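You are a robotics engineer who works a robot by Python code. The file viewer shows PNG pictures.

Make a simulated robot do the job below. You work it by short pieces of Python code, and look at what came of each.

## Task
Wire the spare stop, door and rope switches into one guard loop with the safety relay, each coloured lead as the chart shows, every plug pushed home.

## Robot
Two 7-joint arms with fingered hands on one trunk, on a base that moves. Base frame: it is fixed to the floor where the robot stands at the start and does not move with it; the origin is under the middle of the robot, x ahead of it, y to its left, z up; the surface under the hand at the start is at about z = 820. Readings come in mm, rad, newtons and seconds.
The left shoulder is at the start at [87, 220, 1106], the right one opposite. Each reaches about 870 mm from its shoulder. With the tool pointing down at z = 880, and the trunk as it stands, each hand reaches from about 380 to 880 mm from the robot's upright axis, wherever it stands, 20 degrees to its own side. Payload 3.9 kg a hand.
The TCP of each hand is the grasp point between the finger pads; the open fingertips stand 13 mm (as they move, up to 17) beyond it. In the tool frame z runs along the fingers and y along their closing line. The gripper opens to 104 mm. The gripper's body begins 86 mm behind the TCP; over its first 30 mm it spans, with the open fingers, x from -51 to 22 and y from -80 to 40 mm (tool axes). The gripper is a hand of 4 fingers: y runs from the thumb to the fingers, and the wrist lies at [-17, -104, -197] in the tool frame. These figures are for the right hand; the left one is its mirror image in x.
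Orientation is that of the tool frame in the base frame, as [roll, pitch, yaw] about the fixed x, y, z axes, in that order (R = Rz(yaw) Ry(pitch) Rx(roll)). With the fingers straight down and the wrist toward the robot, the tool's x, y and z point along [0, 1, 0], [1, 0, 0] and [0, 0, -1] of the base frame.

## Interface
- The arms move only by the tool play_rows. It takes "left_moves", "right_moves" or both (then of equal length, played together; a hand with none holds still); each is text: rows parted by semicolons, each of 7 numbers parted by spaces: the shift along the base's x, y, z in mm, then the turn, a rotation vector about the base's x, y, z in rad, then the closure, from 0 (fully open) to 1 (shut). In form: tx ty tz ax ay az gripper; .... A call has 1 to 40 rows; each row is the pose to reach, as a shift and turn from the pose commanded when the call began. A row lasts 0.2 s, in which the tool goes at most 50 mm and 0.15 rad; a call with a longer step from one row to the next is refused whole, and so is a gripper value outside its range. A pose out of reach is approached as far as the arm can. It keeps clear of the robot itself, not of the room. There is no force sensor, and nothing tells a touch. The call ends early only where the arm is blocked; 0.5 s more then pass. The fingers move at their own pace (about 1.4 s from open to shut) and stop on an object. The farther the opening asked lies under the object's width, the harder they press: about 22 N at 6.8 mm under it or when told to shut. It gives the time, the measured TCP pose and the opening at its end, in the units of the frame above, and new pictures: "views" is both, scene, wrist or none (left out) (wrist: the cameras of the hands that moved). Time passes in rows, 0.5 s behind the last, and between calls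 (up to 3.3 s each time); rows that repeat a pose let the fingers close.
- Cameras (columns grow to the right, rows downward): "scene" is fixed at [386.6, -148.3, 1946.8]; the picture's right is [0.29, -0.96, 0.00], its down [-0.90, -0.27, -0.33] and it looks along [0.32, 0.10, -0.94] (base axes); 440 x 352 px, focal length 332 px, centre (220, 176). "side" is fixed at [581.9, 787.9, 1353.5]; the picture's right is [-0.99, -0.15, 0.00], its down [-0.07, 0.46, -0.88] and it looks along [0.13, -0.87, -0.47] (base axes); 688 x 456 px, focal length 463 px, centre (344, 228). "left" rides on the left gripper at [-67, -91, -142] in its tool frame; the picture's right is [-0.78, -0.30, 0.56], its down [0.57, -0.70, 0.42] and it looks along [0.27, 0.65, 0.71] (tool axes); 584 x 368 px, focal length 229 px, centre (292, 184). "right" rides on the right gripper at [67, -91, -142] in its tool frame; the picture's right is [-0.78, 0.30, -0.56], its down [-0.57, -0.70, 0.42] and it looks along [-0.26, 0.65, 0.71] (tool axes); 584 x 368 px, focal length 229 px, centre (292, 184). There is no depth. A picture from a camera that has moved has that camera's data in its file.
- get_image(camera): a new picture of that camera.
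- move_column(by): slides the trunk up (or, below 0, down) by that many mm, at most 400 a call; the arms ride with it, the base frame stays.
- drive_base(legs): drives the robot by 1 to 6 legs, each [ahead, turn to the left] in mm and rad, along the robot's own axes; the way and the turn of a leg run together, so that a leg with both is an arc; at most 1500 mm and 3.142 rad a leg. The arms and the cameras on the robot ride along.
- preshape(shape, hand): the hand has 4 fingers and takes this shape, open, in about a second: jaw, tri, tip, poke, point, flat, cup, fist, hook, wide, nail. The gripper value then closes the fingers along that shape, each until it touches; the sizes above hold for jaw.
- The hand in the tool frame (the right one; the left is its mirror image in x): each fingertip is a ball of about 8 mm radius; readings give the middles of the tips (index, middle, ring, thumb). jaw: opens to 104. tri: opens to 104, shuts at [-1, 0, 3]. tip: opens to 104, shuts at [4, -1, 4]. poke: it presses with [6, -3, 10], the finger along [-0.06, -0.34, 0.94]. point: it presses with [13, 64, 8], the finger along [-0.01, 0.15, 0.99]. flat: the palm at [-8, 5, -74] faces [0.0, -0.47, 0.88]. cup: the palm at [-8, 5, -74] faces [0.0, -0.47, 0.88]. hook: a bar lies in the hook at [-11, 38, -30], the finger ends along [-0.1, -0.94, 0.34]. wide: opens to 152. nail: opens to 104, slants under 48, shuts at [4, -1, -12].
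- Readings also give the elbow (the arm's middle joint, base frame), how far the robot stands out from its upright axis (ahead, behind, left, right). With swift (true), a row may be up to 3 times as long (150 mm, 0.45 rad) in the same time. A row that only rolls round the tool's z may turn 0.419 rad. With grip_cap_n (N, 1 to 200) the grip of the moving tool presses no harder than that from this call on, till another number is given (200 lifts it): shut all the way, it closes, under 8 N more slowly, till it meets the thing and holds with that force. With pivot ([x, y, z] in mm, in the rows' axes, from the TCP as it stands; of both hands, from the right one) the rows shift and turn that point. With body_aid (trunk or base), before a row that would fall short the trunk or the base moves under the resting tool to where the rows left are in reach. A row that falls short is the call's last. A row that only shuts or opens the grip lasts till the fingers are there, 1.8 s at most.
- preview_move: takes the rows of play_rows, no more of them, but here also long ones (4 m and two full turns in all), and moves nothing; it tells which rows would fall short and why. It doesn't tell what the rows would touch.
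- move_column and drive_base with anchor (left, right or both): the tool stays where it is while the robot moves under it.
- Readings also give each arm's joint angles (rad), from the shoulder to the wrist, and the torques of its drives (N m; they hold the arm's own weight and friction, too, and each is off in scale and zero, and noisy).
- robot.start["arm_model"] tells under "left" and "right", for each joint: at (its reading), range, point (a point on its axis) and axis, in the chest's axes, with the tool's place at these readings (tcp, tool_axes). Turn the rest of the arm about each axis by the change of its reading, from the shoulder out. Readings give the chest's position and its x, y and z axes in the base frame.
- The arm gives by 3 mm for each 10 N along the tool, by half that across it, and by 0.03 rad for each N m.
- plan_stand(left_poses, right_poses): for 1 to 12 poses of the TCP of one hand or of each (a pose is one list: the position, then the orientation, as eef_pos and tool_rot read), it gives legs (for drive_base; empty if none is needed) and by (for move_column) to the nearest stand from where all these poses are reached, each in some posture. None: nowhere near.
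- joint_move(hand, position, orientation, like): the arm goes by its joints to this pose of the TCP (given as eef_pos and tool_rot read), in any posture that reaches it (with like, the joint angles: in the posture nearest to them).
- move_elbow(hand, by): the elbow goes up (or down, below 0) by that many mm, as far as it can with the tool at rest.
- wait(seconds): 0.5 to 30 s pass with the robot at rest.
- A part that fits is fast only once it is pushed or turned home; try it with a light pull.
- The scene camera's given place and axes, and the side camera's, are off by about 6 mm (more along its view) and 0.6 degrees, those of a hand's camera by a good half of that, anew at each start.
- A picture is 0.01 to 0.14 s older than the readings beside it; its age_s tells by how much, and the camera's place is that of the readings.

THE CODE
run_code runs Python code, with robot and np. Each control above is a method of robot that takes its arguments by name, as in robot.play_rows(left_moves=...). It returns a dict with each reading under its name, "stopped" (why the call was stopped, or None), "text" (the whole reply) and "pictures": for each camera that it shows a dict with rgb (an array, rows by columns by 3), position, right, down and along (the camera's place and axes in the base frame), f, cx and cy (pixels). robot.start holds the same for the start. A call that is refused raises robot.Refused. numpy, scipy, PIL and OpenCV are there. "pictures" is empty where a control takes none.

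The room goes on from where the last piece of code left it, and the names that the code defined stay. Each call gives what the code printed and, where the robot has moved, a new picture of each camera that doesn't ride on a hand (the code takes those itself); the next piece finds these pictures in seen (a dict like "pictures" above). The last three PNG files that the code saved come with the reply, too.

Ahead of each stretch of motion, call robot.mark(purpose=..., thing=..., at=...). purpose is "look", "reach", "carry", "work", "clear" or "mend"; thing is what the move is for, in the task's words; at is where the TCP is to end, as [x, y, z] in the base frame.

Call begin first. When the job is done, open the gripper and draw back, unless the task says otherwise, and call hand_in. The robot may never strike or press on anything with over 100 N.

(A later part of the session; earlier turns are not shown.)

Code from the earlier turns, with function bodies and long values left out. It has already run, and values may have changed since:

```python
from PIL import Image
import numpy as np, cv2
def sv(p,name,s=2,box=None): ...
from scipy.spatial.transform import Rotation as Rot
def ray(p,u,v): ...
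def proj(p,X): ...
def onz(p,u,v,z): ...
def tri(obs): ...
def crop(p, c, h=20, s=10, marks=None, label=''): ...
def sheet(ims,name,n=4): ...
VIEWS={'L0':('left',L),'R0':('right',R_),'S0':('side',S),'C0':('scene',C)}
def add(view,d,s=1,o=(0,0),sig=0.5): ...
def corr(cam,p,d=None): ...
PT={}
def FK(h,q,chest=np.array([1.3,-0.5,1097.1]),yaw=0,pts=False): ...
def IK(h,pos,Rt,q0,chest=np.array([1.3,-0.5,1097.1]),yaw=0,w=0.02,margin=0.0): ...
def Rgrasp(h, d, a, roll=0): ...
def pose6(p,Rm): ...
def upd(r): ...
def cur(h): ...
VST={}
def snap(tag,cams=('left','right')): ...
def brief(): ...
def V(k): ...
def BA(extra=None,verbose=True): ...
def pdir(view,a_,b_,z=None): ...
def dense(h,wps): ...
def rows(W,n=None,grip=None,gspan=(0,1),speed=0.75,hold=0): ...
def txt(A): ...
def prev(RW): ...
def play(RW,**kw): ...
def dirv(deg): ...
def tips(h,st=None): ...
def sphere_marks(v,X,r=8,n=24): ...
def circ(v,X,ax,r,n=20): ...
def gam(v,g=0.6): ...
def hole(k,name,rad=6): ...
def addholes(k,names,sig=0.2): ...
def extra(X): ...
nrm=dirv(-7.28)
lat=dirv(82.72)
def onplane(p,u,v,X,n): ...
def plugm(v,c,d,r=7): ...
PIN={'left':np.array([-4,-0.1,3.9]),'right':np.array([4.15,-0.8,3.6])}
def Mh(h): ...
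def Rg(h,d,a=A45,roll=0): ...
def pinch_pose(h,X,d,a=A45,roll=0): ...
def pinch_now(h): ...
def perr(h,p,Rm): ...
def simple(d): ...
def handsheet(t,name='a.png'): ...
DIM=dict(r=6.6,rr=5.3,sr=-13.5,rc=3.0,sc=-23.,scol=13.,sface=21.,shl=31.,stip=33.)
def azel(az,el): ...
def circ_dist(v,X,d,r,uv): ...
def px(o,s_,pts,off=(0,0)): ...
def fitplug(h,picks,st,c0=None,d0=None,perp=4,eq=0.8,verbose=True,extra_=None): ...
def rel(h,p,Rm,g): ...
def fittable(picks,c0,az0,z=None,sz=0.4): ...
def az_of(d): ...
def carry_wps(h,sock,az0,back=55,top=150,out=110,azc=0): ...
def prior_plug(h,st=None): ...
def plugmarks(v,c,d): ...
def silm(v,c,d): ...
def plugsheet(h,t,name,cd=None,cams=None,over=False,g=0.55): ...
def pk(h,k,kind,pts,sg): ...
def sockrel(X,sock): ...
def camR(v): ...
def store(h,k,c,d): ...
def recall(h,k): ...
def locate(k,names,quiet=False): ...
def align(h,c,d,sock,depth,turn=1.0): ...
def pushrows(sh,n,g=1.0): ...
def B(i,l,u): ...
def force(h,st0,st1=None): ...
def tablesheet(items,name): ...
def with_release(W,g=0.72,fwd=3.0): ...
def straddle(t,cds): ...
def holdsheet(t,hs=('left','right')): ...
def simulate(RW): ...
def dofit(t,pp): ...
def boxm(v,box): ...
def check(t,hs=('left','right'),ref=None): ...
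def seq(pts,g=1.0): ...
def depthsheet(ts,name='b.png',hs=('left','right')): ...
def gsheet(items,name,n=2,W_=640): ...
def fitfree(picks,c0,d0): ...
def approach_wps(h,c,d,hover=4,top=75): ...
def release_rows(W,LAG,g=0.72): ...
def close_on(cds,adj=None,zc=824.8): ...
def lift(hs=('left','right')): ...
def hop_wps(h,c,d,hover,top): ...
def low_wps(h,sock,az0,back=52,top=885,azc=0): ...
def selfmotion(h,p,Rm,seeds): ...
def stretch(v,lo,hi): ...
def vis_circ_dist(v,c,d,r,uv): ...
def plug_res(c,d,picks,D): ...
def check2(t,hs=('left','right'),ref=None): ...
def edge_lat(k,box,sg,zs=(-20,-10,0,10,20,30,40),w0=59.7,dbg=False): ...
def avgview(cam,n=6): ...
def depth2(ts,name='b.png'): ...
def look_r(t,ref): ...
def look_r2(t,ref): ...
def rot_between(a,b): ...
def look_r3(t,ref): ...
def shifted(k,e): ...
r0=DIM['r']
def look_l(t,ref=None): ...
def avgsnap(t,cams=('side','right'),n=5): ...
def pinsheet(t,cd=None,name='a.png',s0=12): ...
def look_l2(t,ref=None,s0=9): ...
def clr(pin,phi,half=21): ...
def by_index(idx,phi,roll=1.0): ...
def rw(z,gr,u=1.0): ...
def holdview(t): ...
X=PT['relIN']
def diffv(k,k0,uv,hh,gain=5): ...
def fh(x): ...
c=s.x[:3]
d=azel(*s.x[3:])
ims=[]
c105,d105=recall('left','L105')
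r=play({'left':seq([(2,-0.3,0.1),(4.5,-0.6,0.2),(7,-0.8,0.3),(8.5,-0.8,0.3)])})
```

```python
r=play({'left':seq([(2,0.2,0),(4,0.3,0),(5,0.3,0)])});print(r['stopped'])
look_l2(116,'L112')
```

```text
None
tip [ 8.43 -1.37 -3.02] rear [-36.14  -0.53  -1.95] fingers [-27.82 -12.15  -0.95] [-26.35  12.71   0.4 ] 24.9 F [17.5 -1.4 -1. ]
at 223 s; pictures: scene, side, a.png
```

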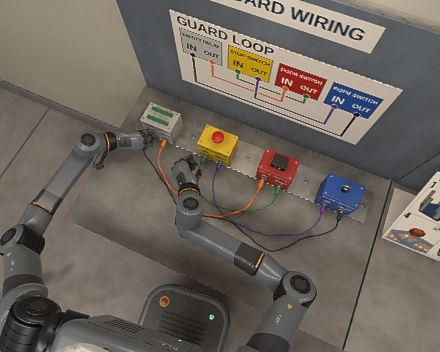

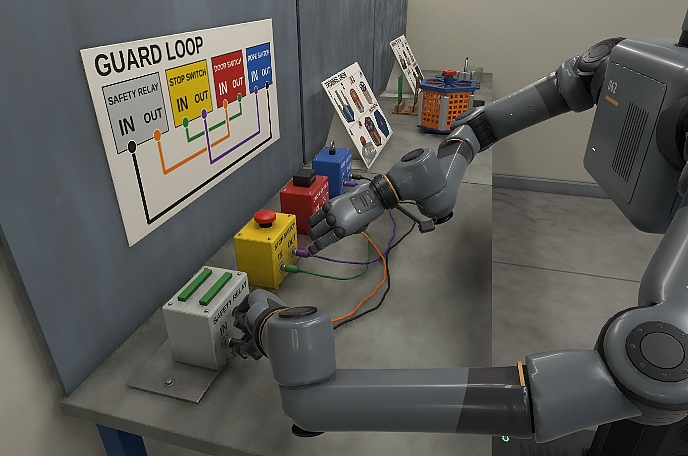

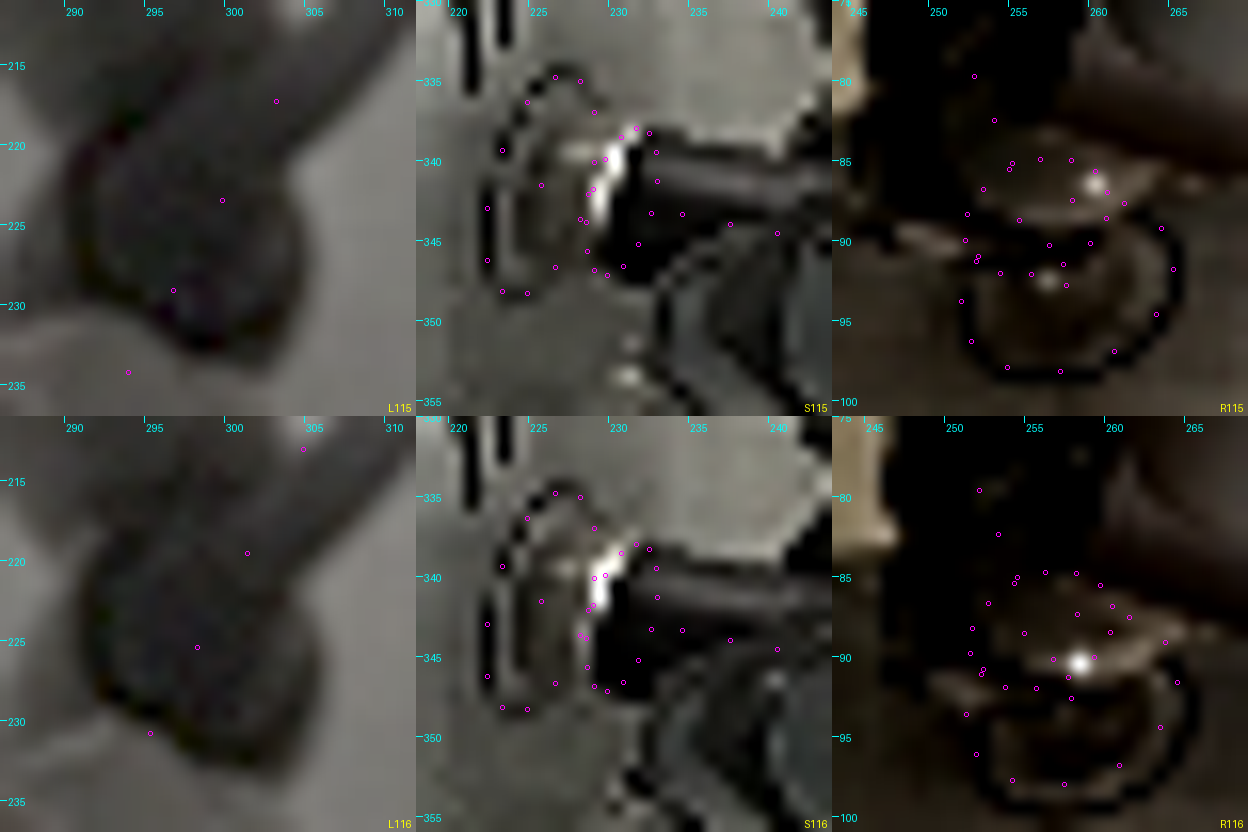

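```python
r=play({'left':seq([(1.5,0,0),(3,0,0)])});print(r['stopped'])
look_l2(117,'L112')
def bnd(t):
    a=V('S%d'%t)['rgb'].astype(float).mean(2)
    return np.round(a[340:347,225:234]).astype(int)
for t in(115,116,117): print(t);print(bnd(t))
```

```text
None
tip [ 9.06 -3.68 -4.77] rear [-35.52  -2.84  -3.54] fingers [-27.18 -11.05  -1.76] [-25.68  13.81  -0.38] 24.9 F [22.5 -1.  -1.5]
115
[[ 23  37  50  53  60 139  19  45  51]
 [ 35  46  45  41 119  65  12  28  35]
 [ 30  40  41  39 132   0  14  20  20]
 [ 31  40  41  40  90   2  19  20  18]
 [ 33  43  31  42  41   5  18  23  20]
 [ 30  33  33  40  18   4  11   8  12]
 [ 39  34  35  37  25   0   7   4   0]]
116
[[ 29  35  50  47 159   0  32  45  50]
 [ 35  43  45  41 153   4  21  29  35]
 [ 32  42  43  57  50   6  17  18  22]
 [ 32  40  39  81   0  16  18  21  18]
 [ 37  36  30  68   0  14  16  17  20]
 [ 33  35  33  55   0   9  12   8   6]
 [ 34  36  35  46   0   2   7   0  38]]
117
[[ 27  35  46  44 214   3  31  42  47]
 [ 31  43  42  47  77   3  21  28  31]
 [ 31  40  40  90   0  13  17  19  18]
 [ 30  39  33  80   1  17  20  16  16]
 [ 36  33  31  57   0  13  18  16  16]
 [ 32  34  33  47   0   9   6   4   2]
 [ 33  36  35  42   0   3   0  26  50]]
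at 224 s; pictures: scene, side, a.png
```

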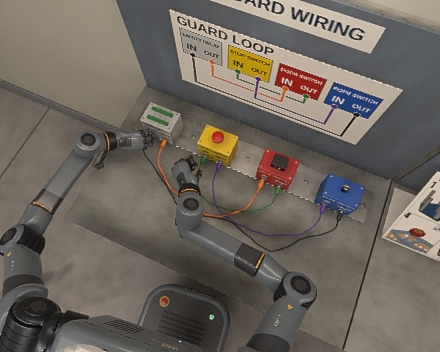

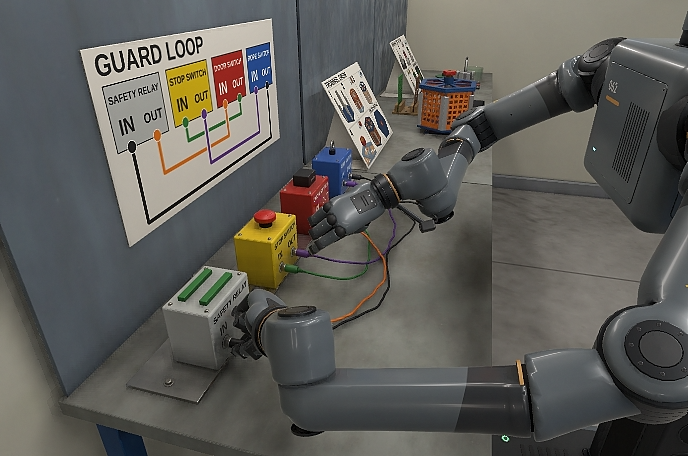

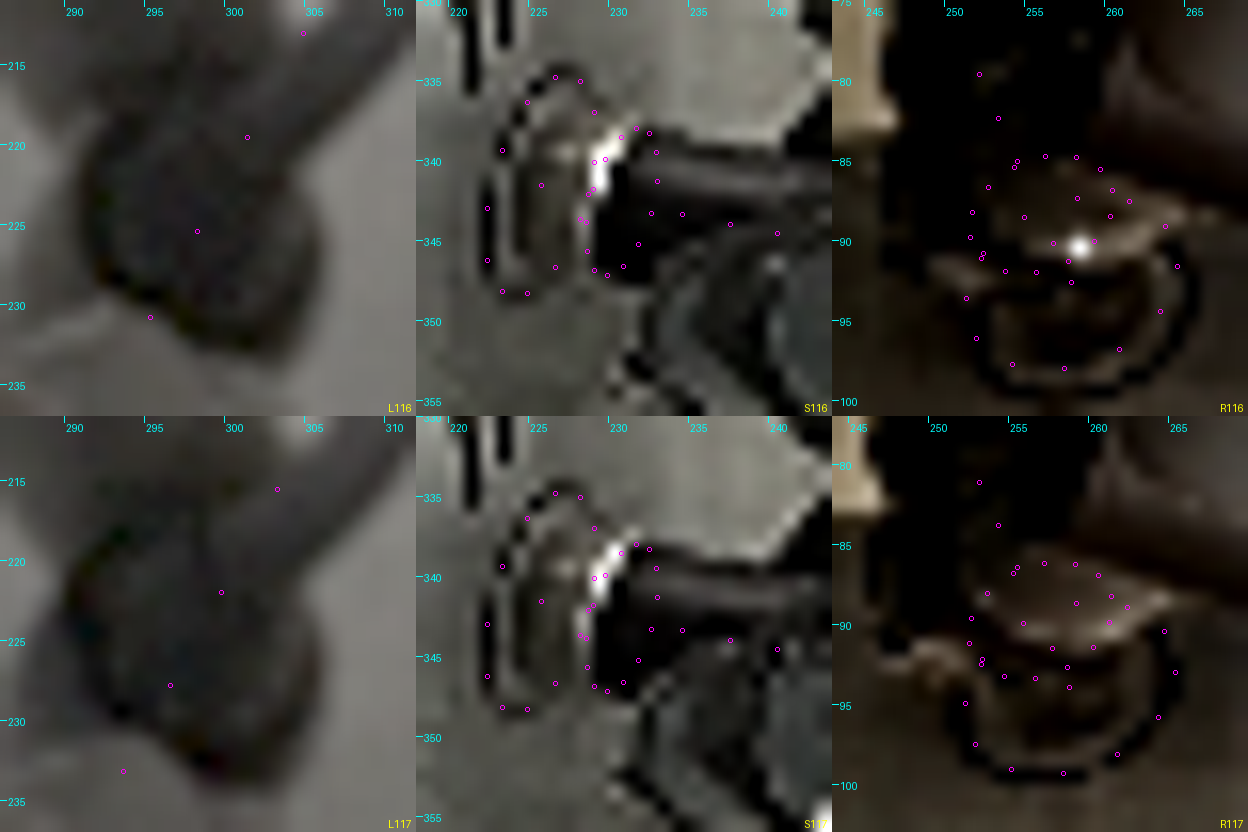

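```python
print(list(PT))
avgsnap(117,cams=('side',),n=6)
ims=[]
for k,n in(('S117','relIN'),('S103','relOUT'),('S117','stopIN'),('S117','stopOUT')):
    v=V(k);Xs=PT[n]
    ims.append(crop(stretch(v,10,150),proj(v,Xs-7*nrm),10,24,circ(v,Xs-8.6*nrm,nrm,7,14)+circ(v,Xs,nrm,10.5,16),k+n))
sheet(ims,'a.png',2)
```

```text
['blackL', 'blackR', 'cBL', 'cBR', 'cTL', 'cTR', 'c_doorIN', 'c_doorOUT', 'c_relIN', 'c_relOUT', 'c_ropeIN', 'c_ropeOUT', 'c_stopIN', 'c_stopOUT', 'doBL', 'doBR', 'doFL', 'doFR', 'doorIN', 'doorOUT', 'grR', 'greenL', 'greenR', 'kL', 'kR', 'orL', 'orR', 'orangeL', 'p1', 'p2', 'p3', 'puL', 'puR', 'purpleL', 'purpleR', 'relBL', 'relBR', 'relFL', 'relFR', 'relIN', 'relOUT', 'roBL', 'roFL', 'roFR', 'ropeIN', 'ropeOUT', 'stBL', 'stBR', 'stFL', 'stFR', 'stopIN', 'stopOUT', 'orangeR', 'L2i', 'L2t', 'R2i', 'R2t']
at 224 s; pictures: a.png
```

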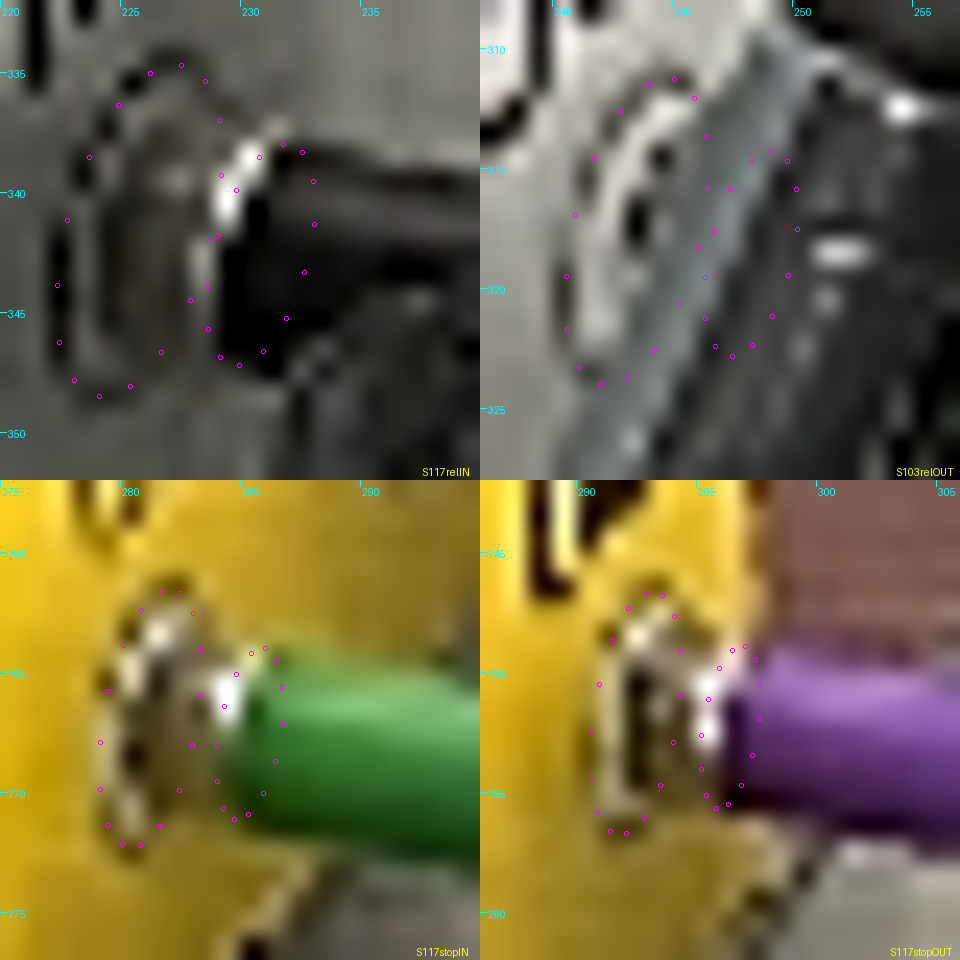

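```python
robot.mark(purpose='work',thing='black lead, left plug: light pull',at=[float(x) for x in cur('left')[0]+B(-3,0,0)])
r=play({'left':seq([(-4,0,0),(-8.5,0,0.2),(-11.5,0,0.3),(-13,0,0.3)])});print(r['stopped'])
look_l2(118,'L112');print(bnd(118))
```

```text
None
tip [ 7.7  -1.78 -4.72] rear [-36.89  -1.27  -3.85] fingers [-28.94 -11.41  -1.77] [-26.85  14.08   2.16] 25.9 F [-1.2 -2.  -0.5]
[[ 29  37  48  47 213   5  35  45  52]
 [ 34  45  45  48  60   6  22  28  34]
 [ 33  42  40  97  12  11  17  19  19]
 [ 33  41  36  85   0  16  18  17  18]
 [ 37  35  32  58   0  14  19  14  14]
 [ 33  36  34  49   0   9   6   3  26]
 [ 35  35  36  45   0   4   0  24  48]]
at 225 s; pictures: scene, side, a.png
```

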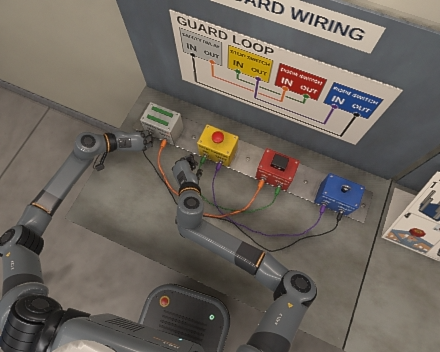

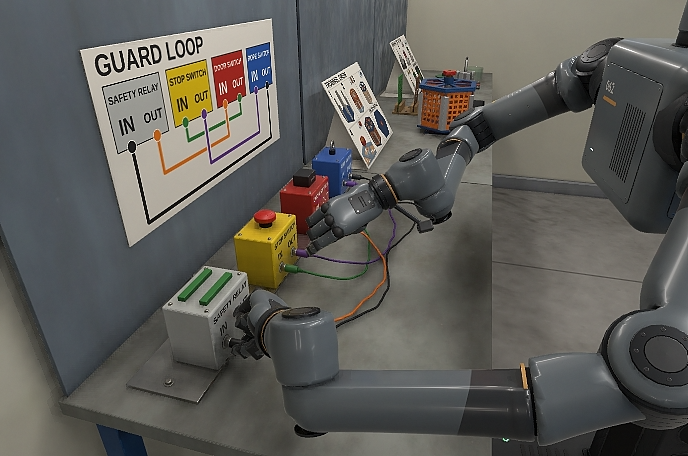

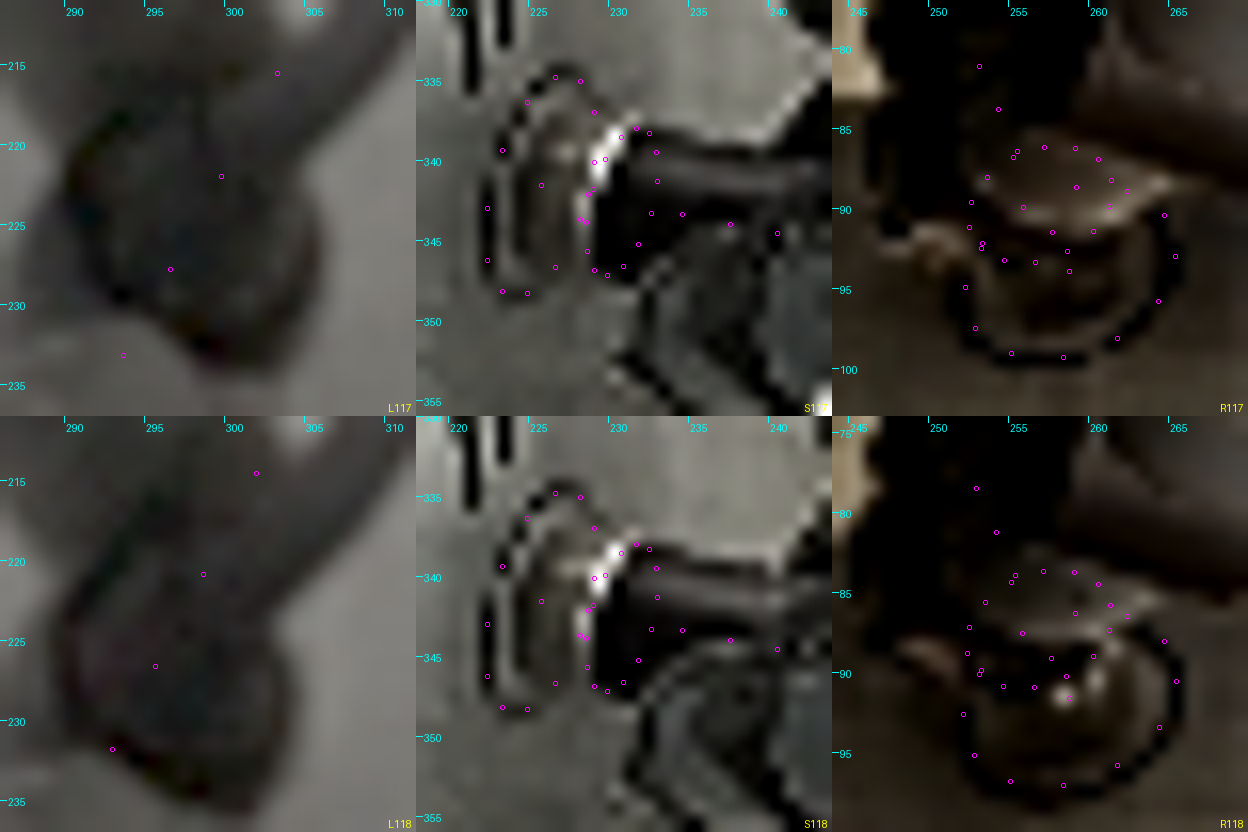

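```python
r=play({'left':seq([(-1,0,0),(-1.8,0,0)])});print(r['stopped'])
look_l2(119,'L112');print(bnd(119))
```

```text
None
tip [ 7.34 -1.56 -4.78] rear [-37.25  -1.13  -3.89] fingers [-29.24 -11.26  -1.76] [-26.52  13.2    2.03] 24.9 F [-2.5 -2.6 -0. ]
[[ 29  38  49  53 205   6  36  47  53]
 [ 40  44  43  49  55   7  24  28  37]
 [ 29  40  37 101  14  11  17  18  19]
 [ 31  37  32  85   0  15  17  16  17]
 [ 33  39  29  70   0  14  18  14  13]
 [ 32  34  32  41   0   9   6   4  25]
 [ 34  34  35  41   0   5   1  23  45]]
at 226 s; pictures: scene, side, a.png
```

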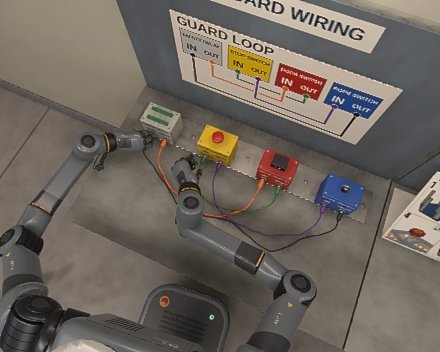

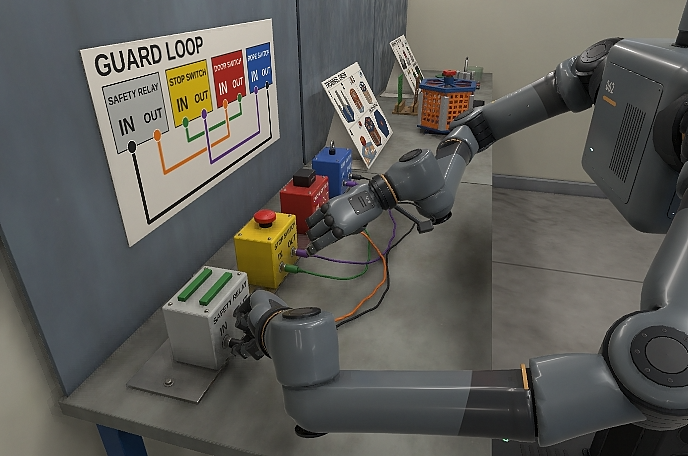

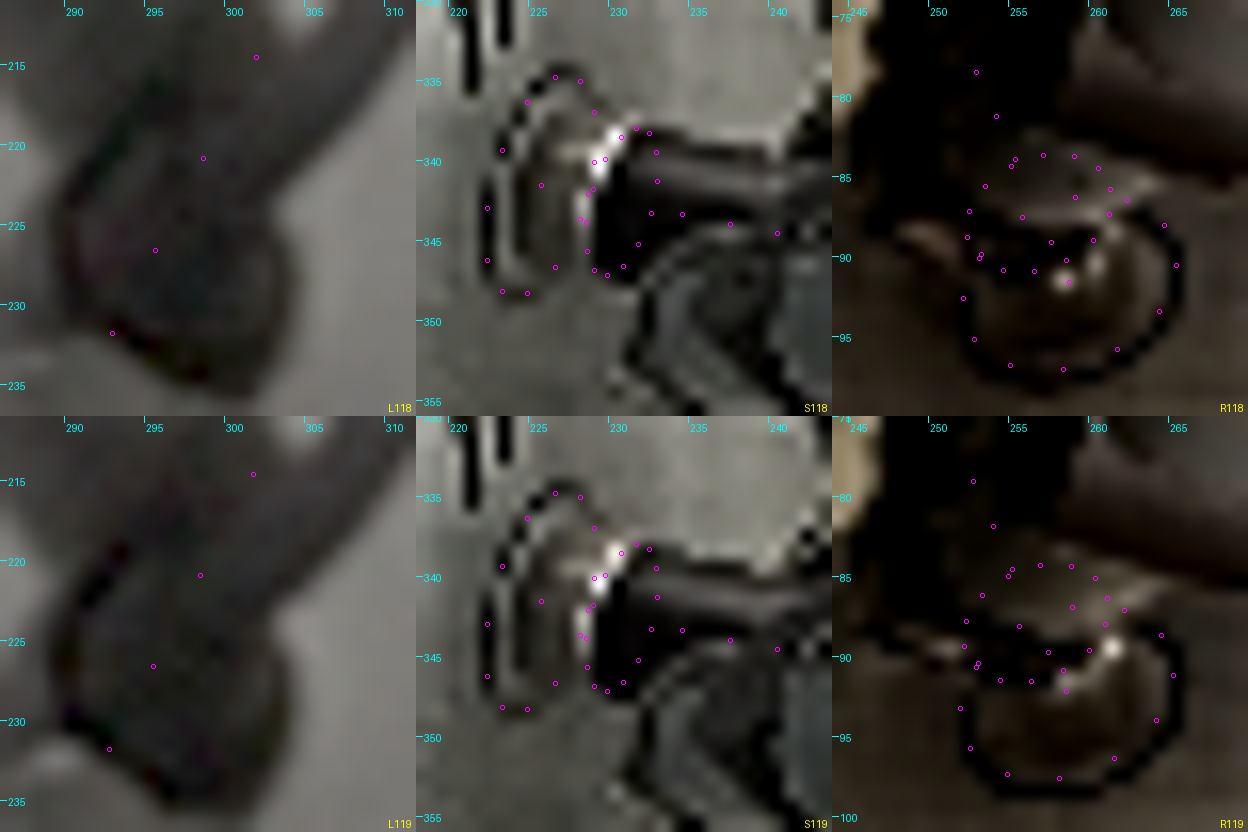

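```python
pL,RL=cur('left');pR,RR=cur('right')
robot.mark(purpose='clear',thing='black lead, left plug',at=[float(x) for x in pL+B(-130,20,130)])
A=np.vstack([seq([(2.8,0,0)]),seq([(2.8,0,0)],0.72)])
r=play({'left':A});print(r['stopped'])
pL,RL=cur('left');pR,RR=cur('right')
W={'left':[(pL+B(-14,0,32),RL),(pL+B(-130,20,130),RL)],'right':[(pR+B(-20,-4,20),RR),(pR+B(-90,-20,70),RR)]}
RW=rows(W,n=9,grip=0.3,gspan=(0.45,1));prev(RW)
r=play(RW);print(r['stopped'])
snap(120,('left','side','right','scene'));avgsnap(120,cams=('side','left','right'),n=4)
Image.fromarray(np.vstack([cv2.resize(gam(V(k+'120'),.7)['rgb'],None,fx=2,fy=2,interpolation=cv2.INTER_CUBIC) for k in 'LR'])).save('a.png')
ims=[]
for n in('relIN','relOUT','stopIN','stopOUT','doorIN','doorOUT','ropeIN','ropeOUT'):
    v=V('S120');Xs=PT[n]
    ims.append(crop(stretch(v,10,170),proj(v,Xs-9*nrm),10,16,circ(v,Xs-8.6*nrm,nrm,7,14),n))
sheet(ims,'b.png',4)
```

```text
None
9 rows: every row is in reach
left fingertips at the last pose, as now bent (base frame): [[688.0, 284.0, 990.0], [666.0, 317.0, 1033.0], [673.0, 325.0, 1052.0], [692.0, 329.0, 988.0]]
right fingertips at the last pose, as now bent (base frame): [[657.0, 76.0, 992.0], [623.0, 57.0, 1036.0], [626.0, 46.0, 1054.0], [640.0, 35.0, 990.0]]
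None
at 230 s; pictures: scene, side, a.png, b.png
```

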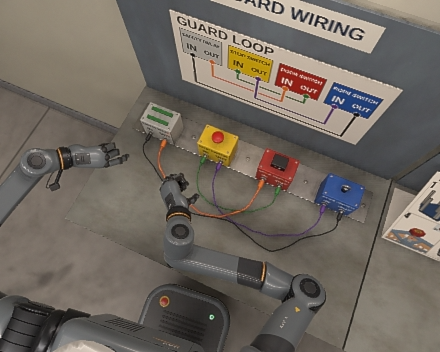

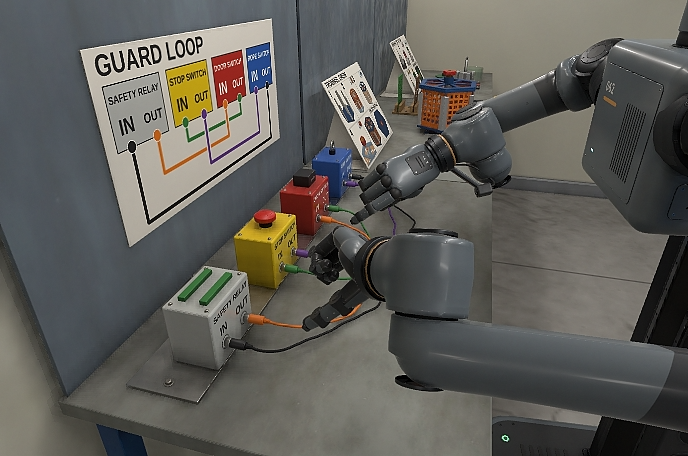

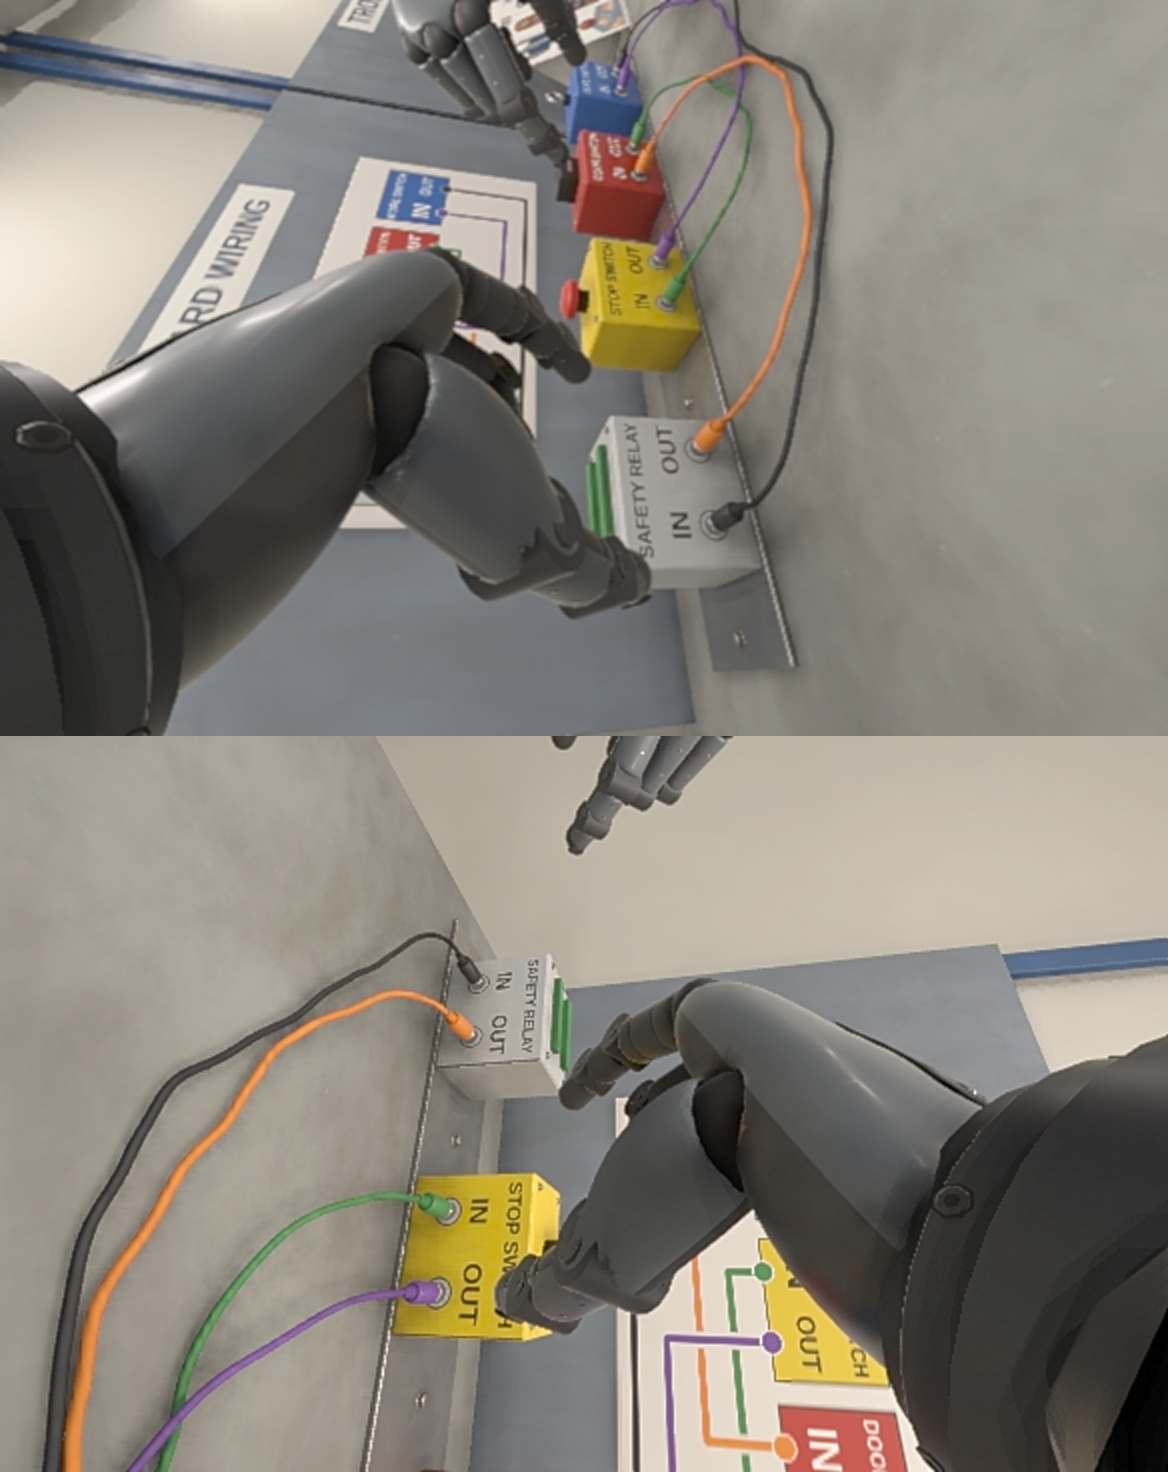

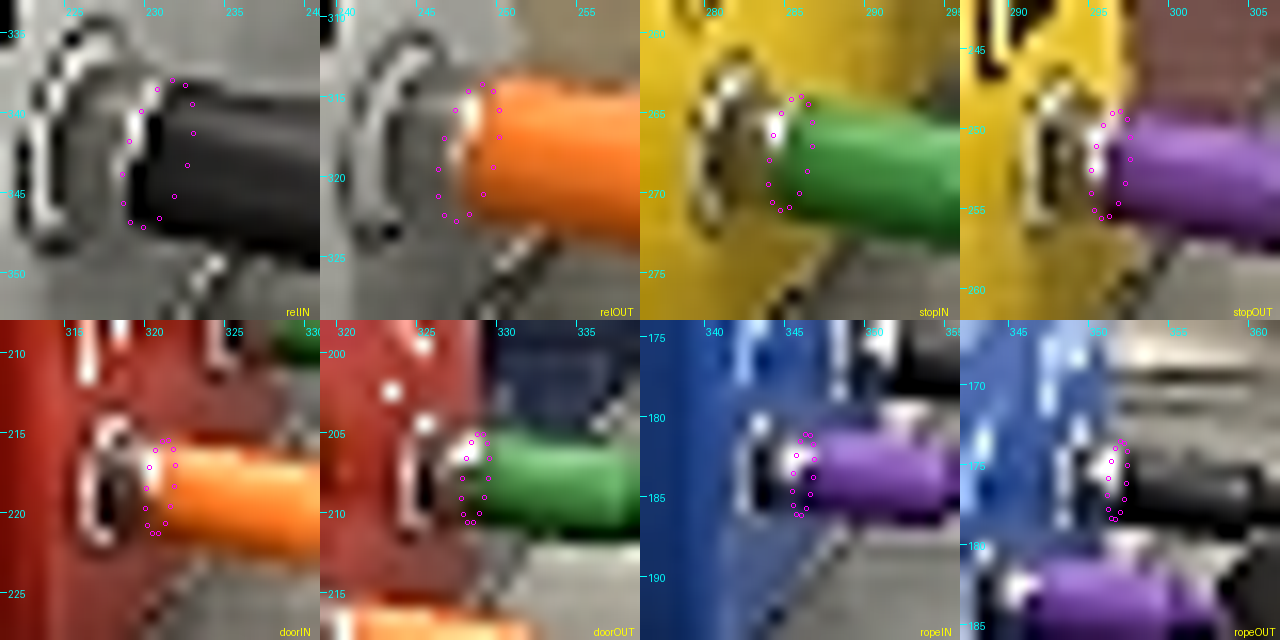

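```python
Xs=PT['relOUT'];ks=[k for k in VIEWS if k.startswith('S') and k[1:].isdigit()];ks.sort(key=lambda k:int(k[1:]))
good=[]
for k in ks:
    v=V(k);uv=proj(v,Xs-13*nrm);a=v['rgb'][int(uv[1]),int(uv[0])].astype(int)
    if a[0]>120 and a[0]>a[2]+60: good.append(k)
print(good)
sel=good if len(good)<=24 else [good[int(round(i))] for i in np.linspace(0,len(good)-1,24)]
ims=[crop(stretch(V(k),10,170),proj(V(k),Xs-6*nrm),8,13,circ(V(k),Xs-8.6*nrm,nrm,7,14),k) for k in sel]
sheet(ims,'a.png',6)
```

```text
['S51', 'S52', 'S53', 'S83', 'S84', 'S85', 'S100', 'S101', 'S120']
at 230 s; pictures: a.png
```

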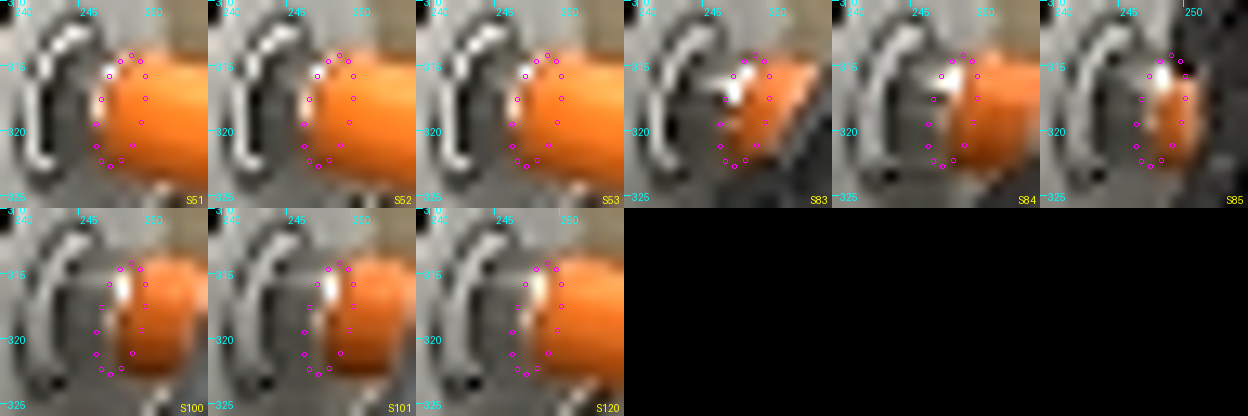

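```python
avgsnap(120,cams=('side',),n=8)
now=V('S120')['rgb'].astype(float)
ims=[]
for n in('stopIN','stopOUT','doorIN','doorOUT','ropeIN','ropeOUT'):
    Xs=PT[n];v=V('S120');uv=proj(v,Xs-16*nrm).astype(int);sl=np.s_[uv[1]-2:uv[1]+3,uv[0]-4:uv[0]+7]
    e=[(k,np.abs(V(k)['rgb'].astype(float)[sl]-now[sl]).mean()) for k in ks]
    g_=[k for k,x in e if x<26];print(n,[(k,round(x)) for k,x in e if x<26][:6],len(g_))
    sel=[g_[0],g_[min(1,len(g_)-1)],g_[len(g_)//2],'S120']
    ims+=[crop(stretch(V(k),10,170),proj(V(k),Xs-12*nrm),9,16,circ(V(k),Xs-8.6*nrm,nrm,7,14),k+n) for k in sel]
sheet(ims[:12],'a.png',4);sheet(ims[12:],'b.png',4)
```

```text
stopIN [('S36', 3), ('S39', 10), ('S40', 2), ('S41', 2), ('S44', 16), ('S47', 20)] 79
stopOUT [('S20', 3), ('S23', 10), ('S36', 4), ('S39', 3), ('S40', 4), ('S41', 4)] 83
doorIN [('S51', 6), ('S52', 5), ('S53', 5), ('S54', 7), ('S55', 6), ('S56', 6)] 40
doorOUT [('S36', 2), ('S39', 23), ('S40', 4), ('S41', 3), ('S44', 18), ('S51', 2)] 45
ropeIN [('S20', 5), ('S36', 4), ('S39', 22), ('S40', 4), ('S41', 5), ('S44', 21)] 76
ropeOUT [('S62', 26), ('S76', 19), ('S77', 19), ('S78', 18), ('S79', 18), ('S80', 17)] 46
at 230 s; pictures: a.png, b.png
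```

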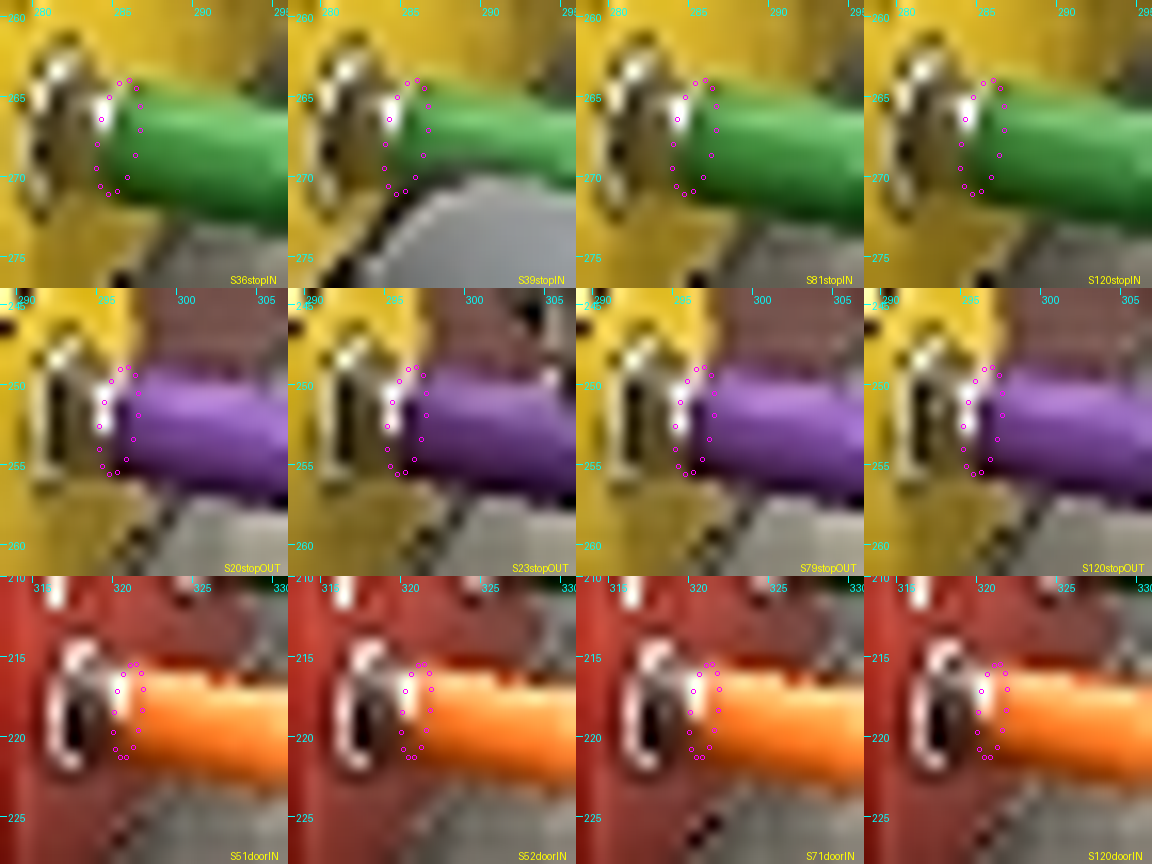

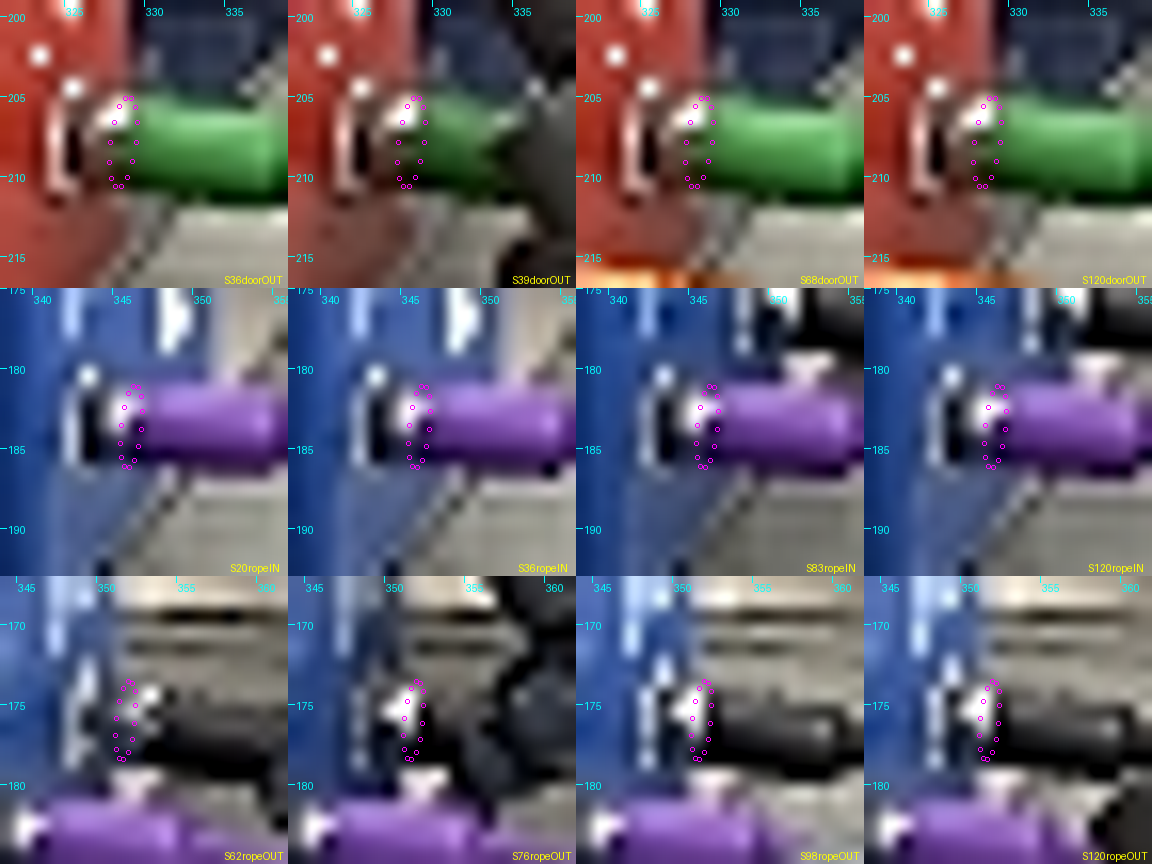

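```python
XO=PT['relOUT']
st=VST['L113'];RG=Rot.from_euler('xyz',st['left_tool_rot']).as_matrix()
tp=lambda b:(XO+B(*b)-RG@PIN['left'],RG)
W={'left':[tp((-62,0,52)),tp((-36,-0.6,18)),tp((-29,-0.6,0))]}
RW=rows(W,n=11,grip=0.74,gspan=(0,.55));prev(RW)
robot.mark(purpose='mend',thing='orange lead, plug at relay OUT',at=[float(x) for x in W['left'][-1][0]])
r=play(RW,grip_cap_n=7);print(r['stopped'])
snap(121,('left','side','right'));avgsnap(121,n=3)
i_,t_=tips('left');print(sockrel(i_,'relOUT'),sockrel(t_,'relOUT'),sockrel(pinch_now('left'),'relOUT'))
DIM['r']=6.9
cO=XO-23.6*nrm
v=V('L121');vS=V('S121');vR=V('R121')
sheet([crop(gam(v,.7),(299,224),26,12,plugmarks(v,cO,nrm),'L121'),crop(gam(vS,.7),proj(vS,cO),26,12,None,'S121'),crop(gam(vR,.7),proj(vR,cO),26,12,None,'R121'),crop(gam(V('L113'),.5),(299,224),26,12,None,'L113')],'a.png',2)
DIM['r']=r0
```

```text
11 rows: every row is in reach
left fingertips at the last pose, as now bent (base frame): [[805.0, 168.0, 864.0], [783.0, 223.0, 905.0], [791.0, 232.0, 923.0], [807.0, 257.0, 855.0]]
None
[-29.53 -20.49  -0.11] [-32.47  21.96  -1.6 ] [-30.17   0.42  -0.16]
at 233 s; pictures: scene, side, a.png
```

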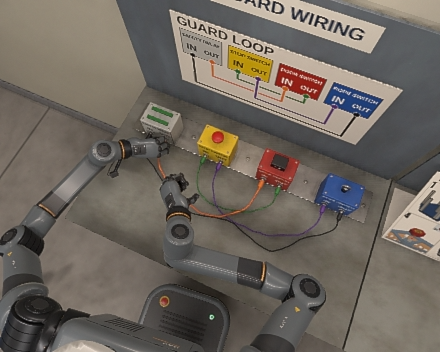

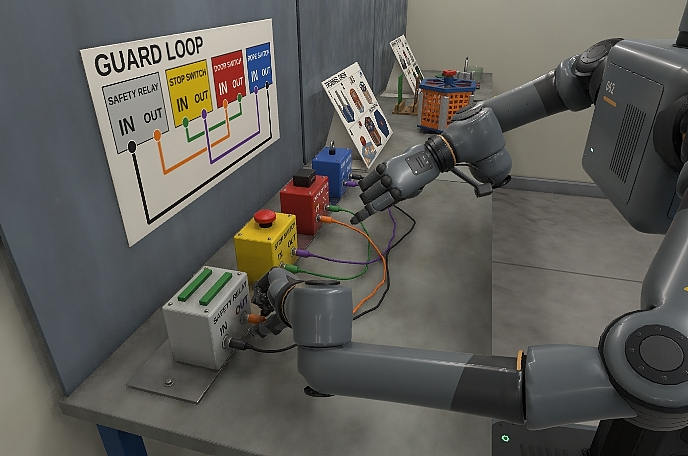

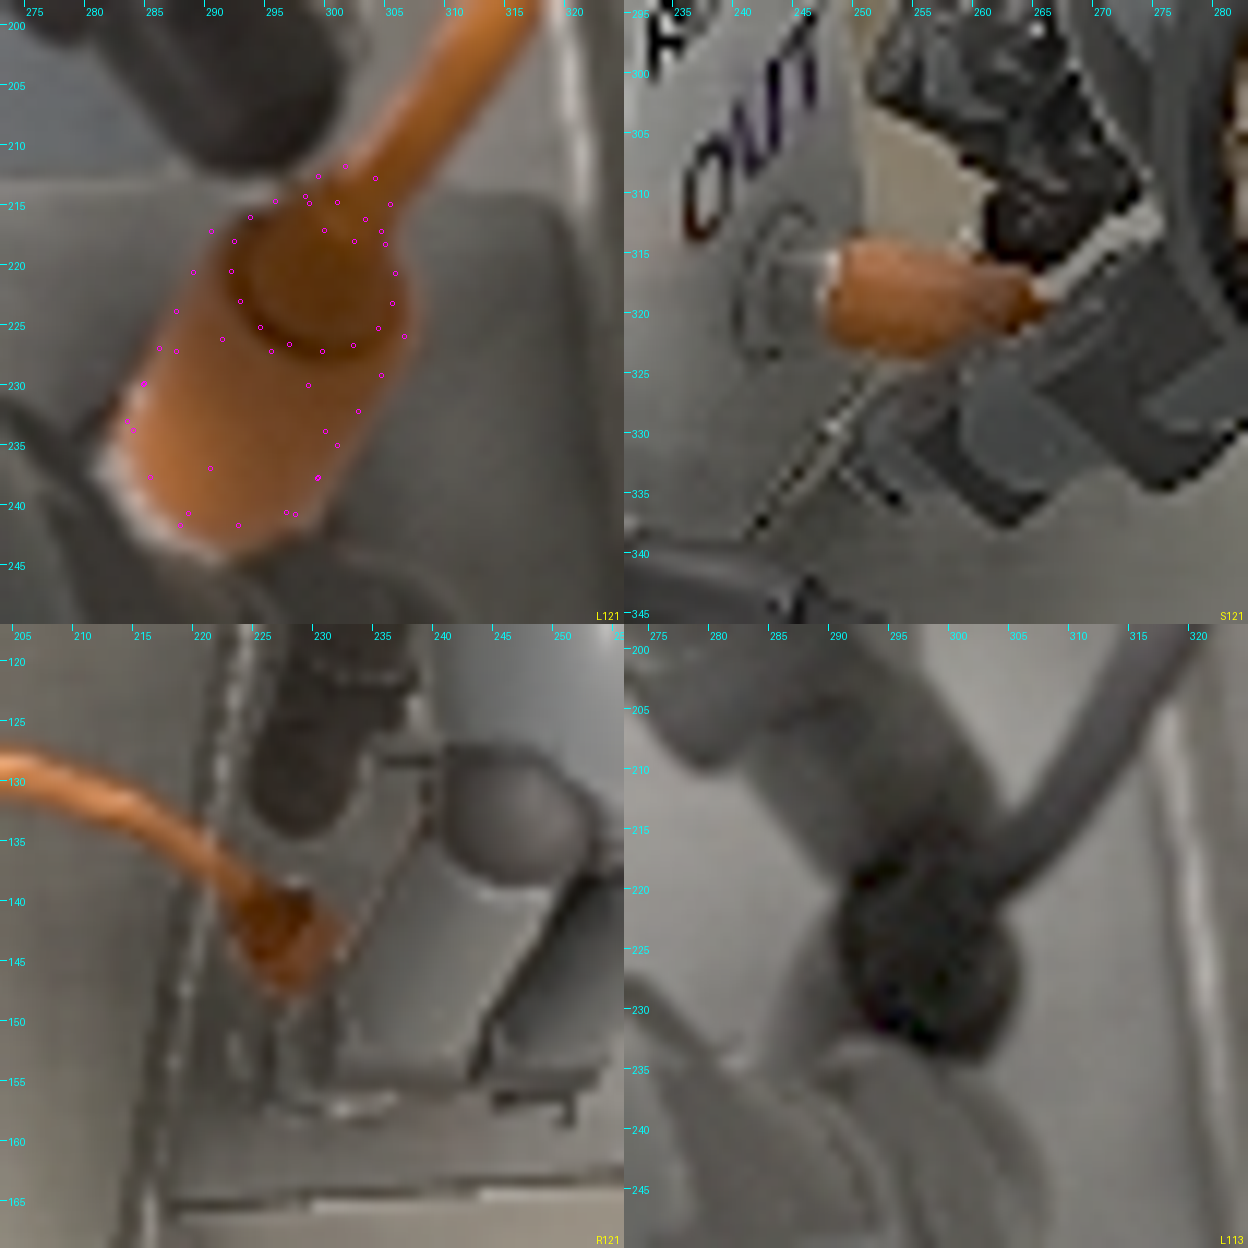

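```python
A=np.vstack([seq([(0.5,-2,-0.6)],0.76),seq([(0.5,-2,-0.6)],1)])
r=play({'left':A},grip_cap_n=7);print(r['stopped'])
def look_o(t,ref):
    snap(t,('left','side','right'));avgsnap(t,n=3);i_,t_=tips('left')
    print('fingers',sockrel(i_,'relOUT'),sockrel(t_,'relOUT'),np.linalg.norm(i_-t_).round(1),'F',force('left',VST[ref]))
    ims=[]
    for tt in(t-1,t):
        ims.append(crop(gam(V('L%d'%tt),.7),(299,224),13,16,None,'L%d'%tt))
        v=V('S%d'%tt);ims.append(crop(stretch(v,10,170),proj(v,XO-9*nrm),10,20,circ(v,XO-8.6*nrm,nrm,7,14),'S%d'%tt))
        v=V('S%d'%tt);ims.append(crop(stretch(v,10,170),proj(v,X-9*nrm),10,20,circ(v,X-8.6*nrm,nrm,7,14),'relIN'))
    sheet(ims,'a.png',3)
look_o(122,'L121')
```

```text
None
fingers [-31.45 -14.3   -0.86] [-30.53  12.93   0.73] 27.3 F [ 1.4 -1.5 -0.4]
at 235 s; pictures: scene, side, a.png
```

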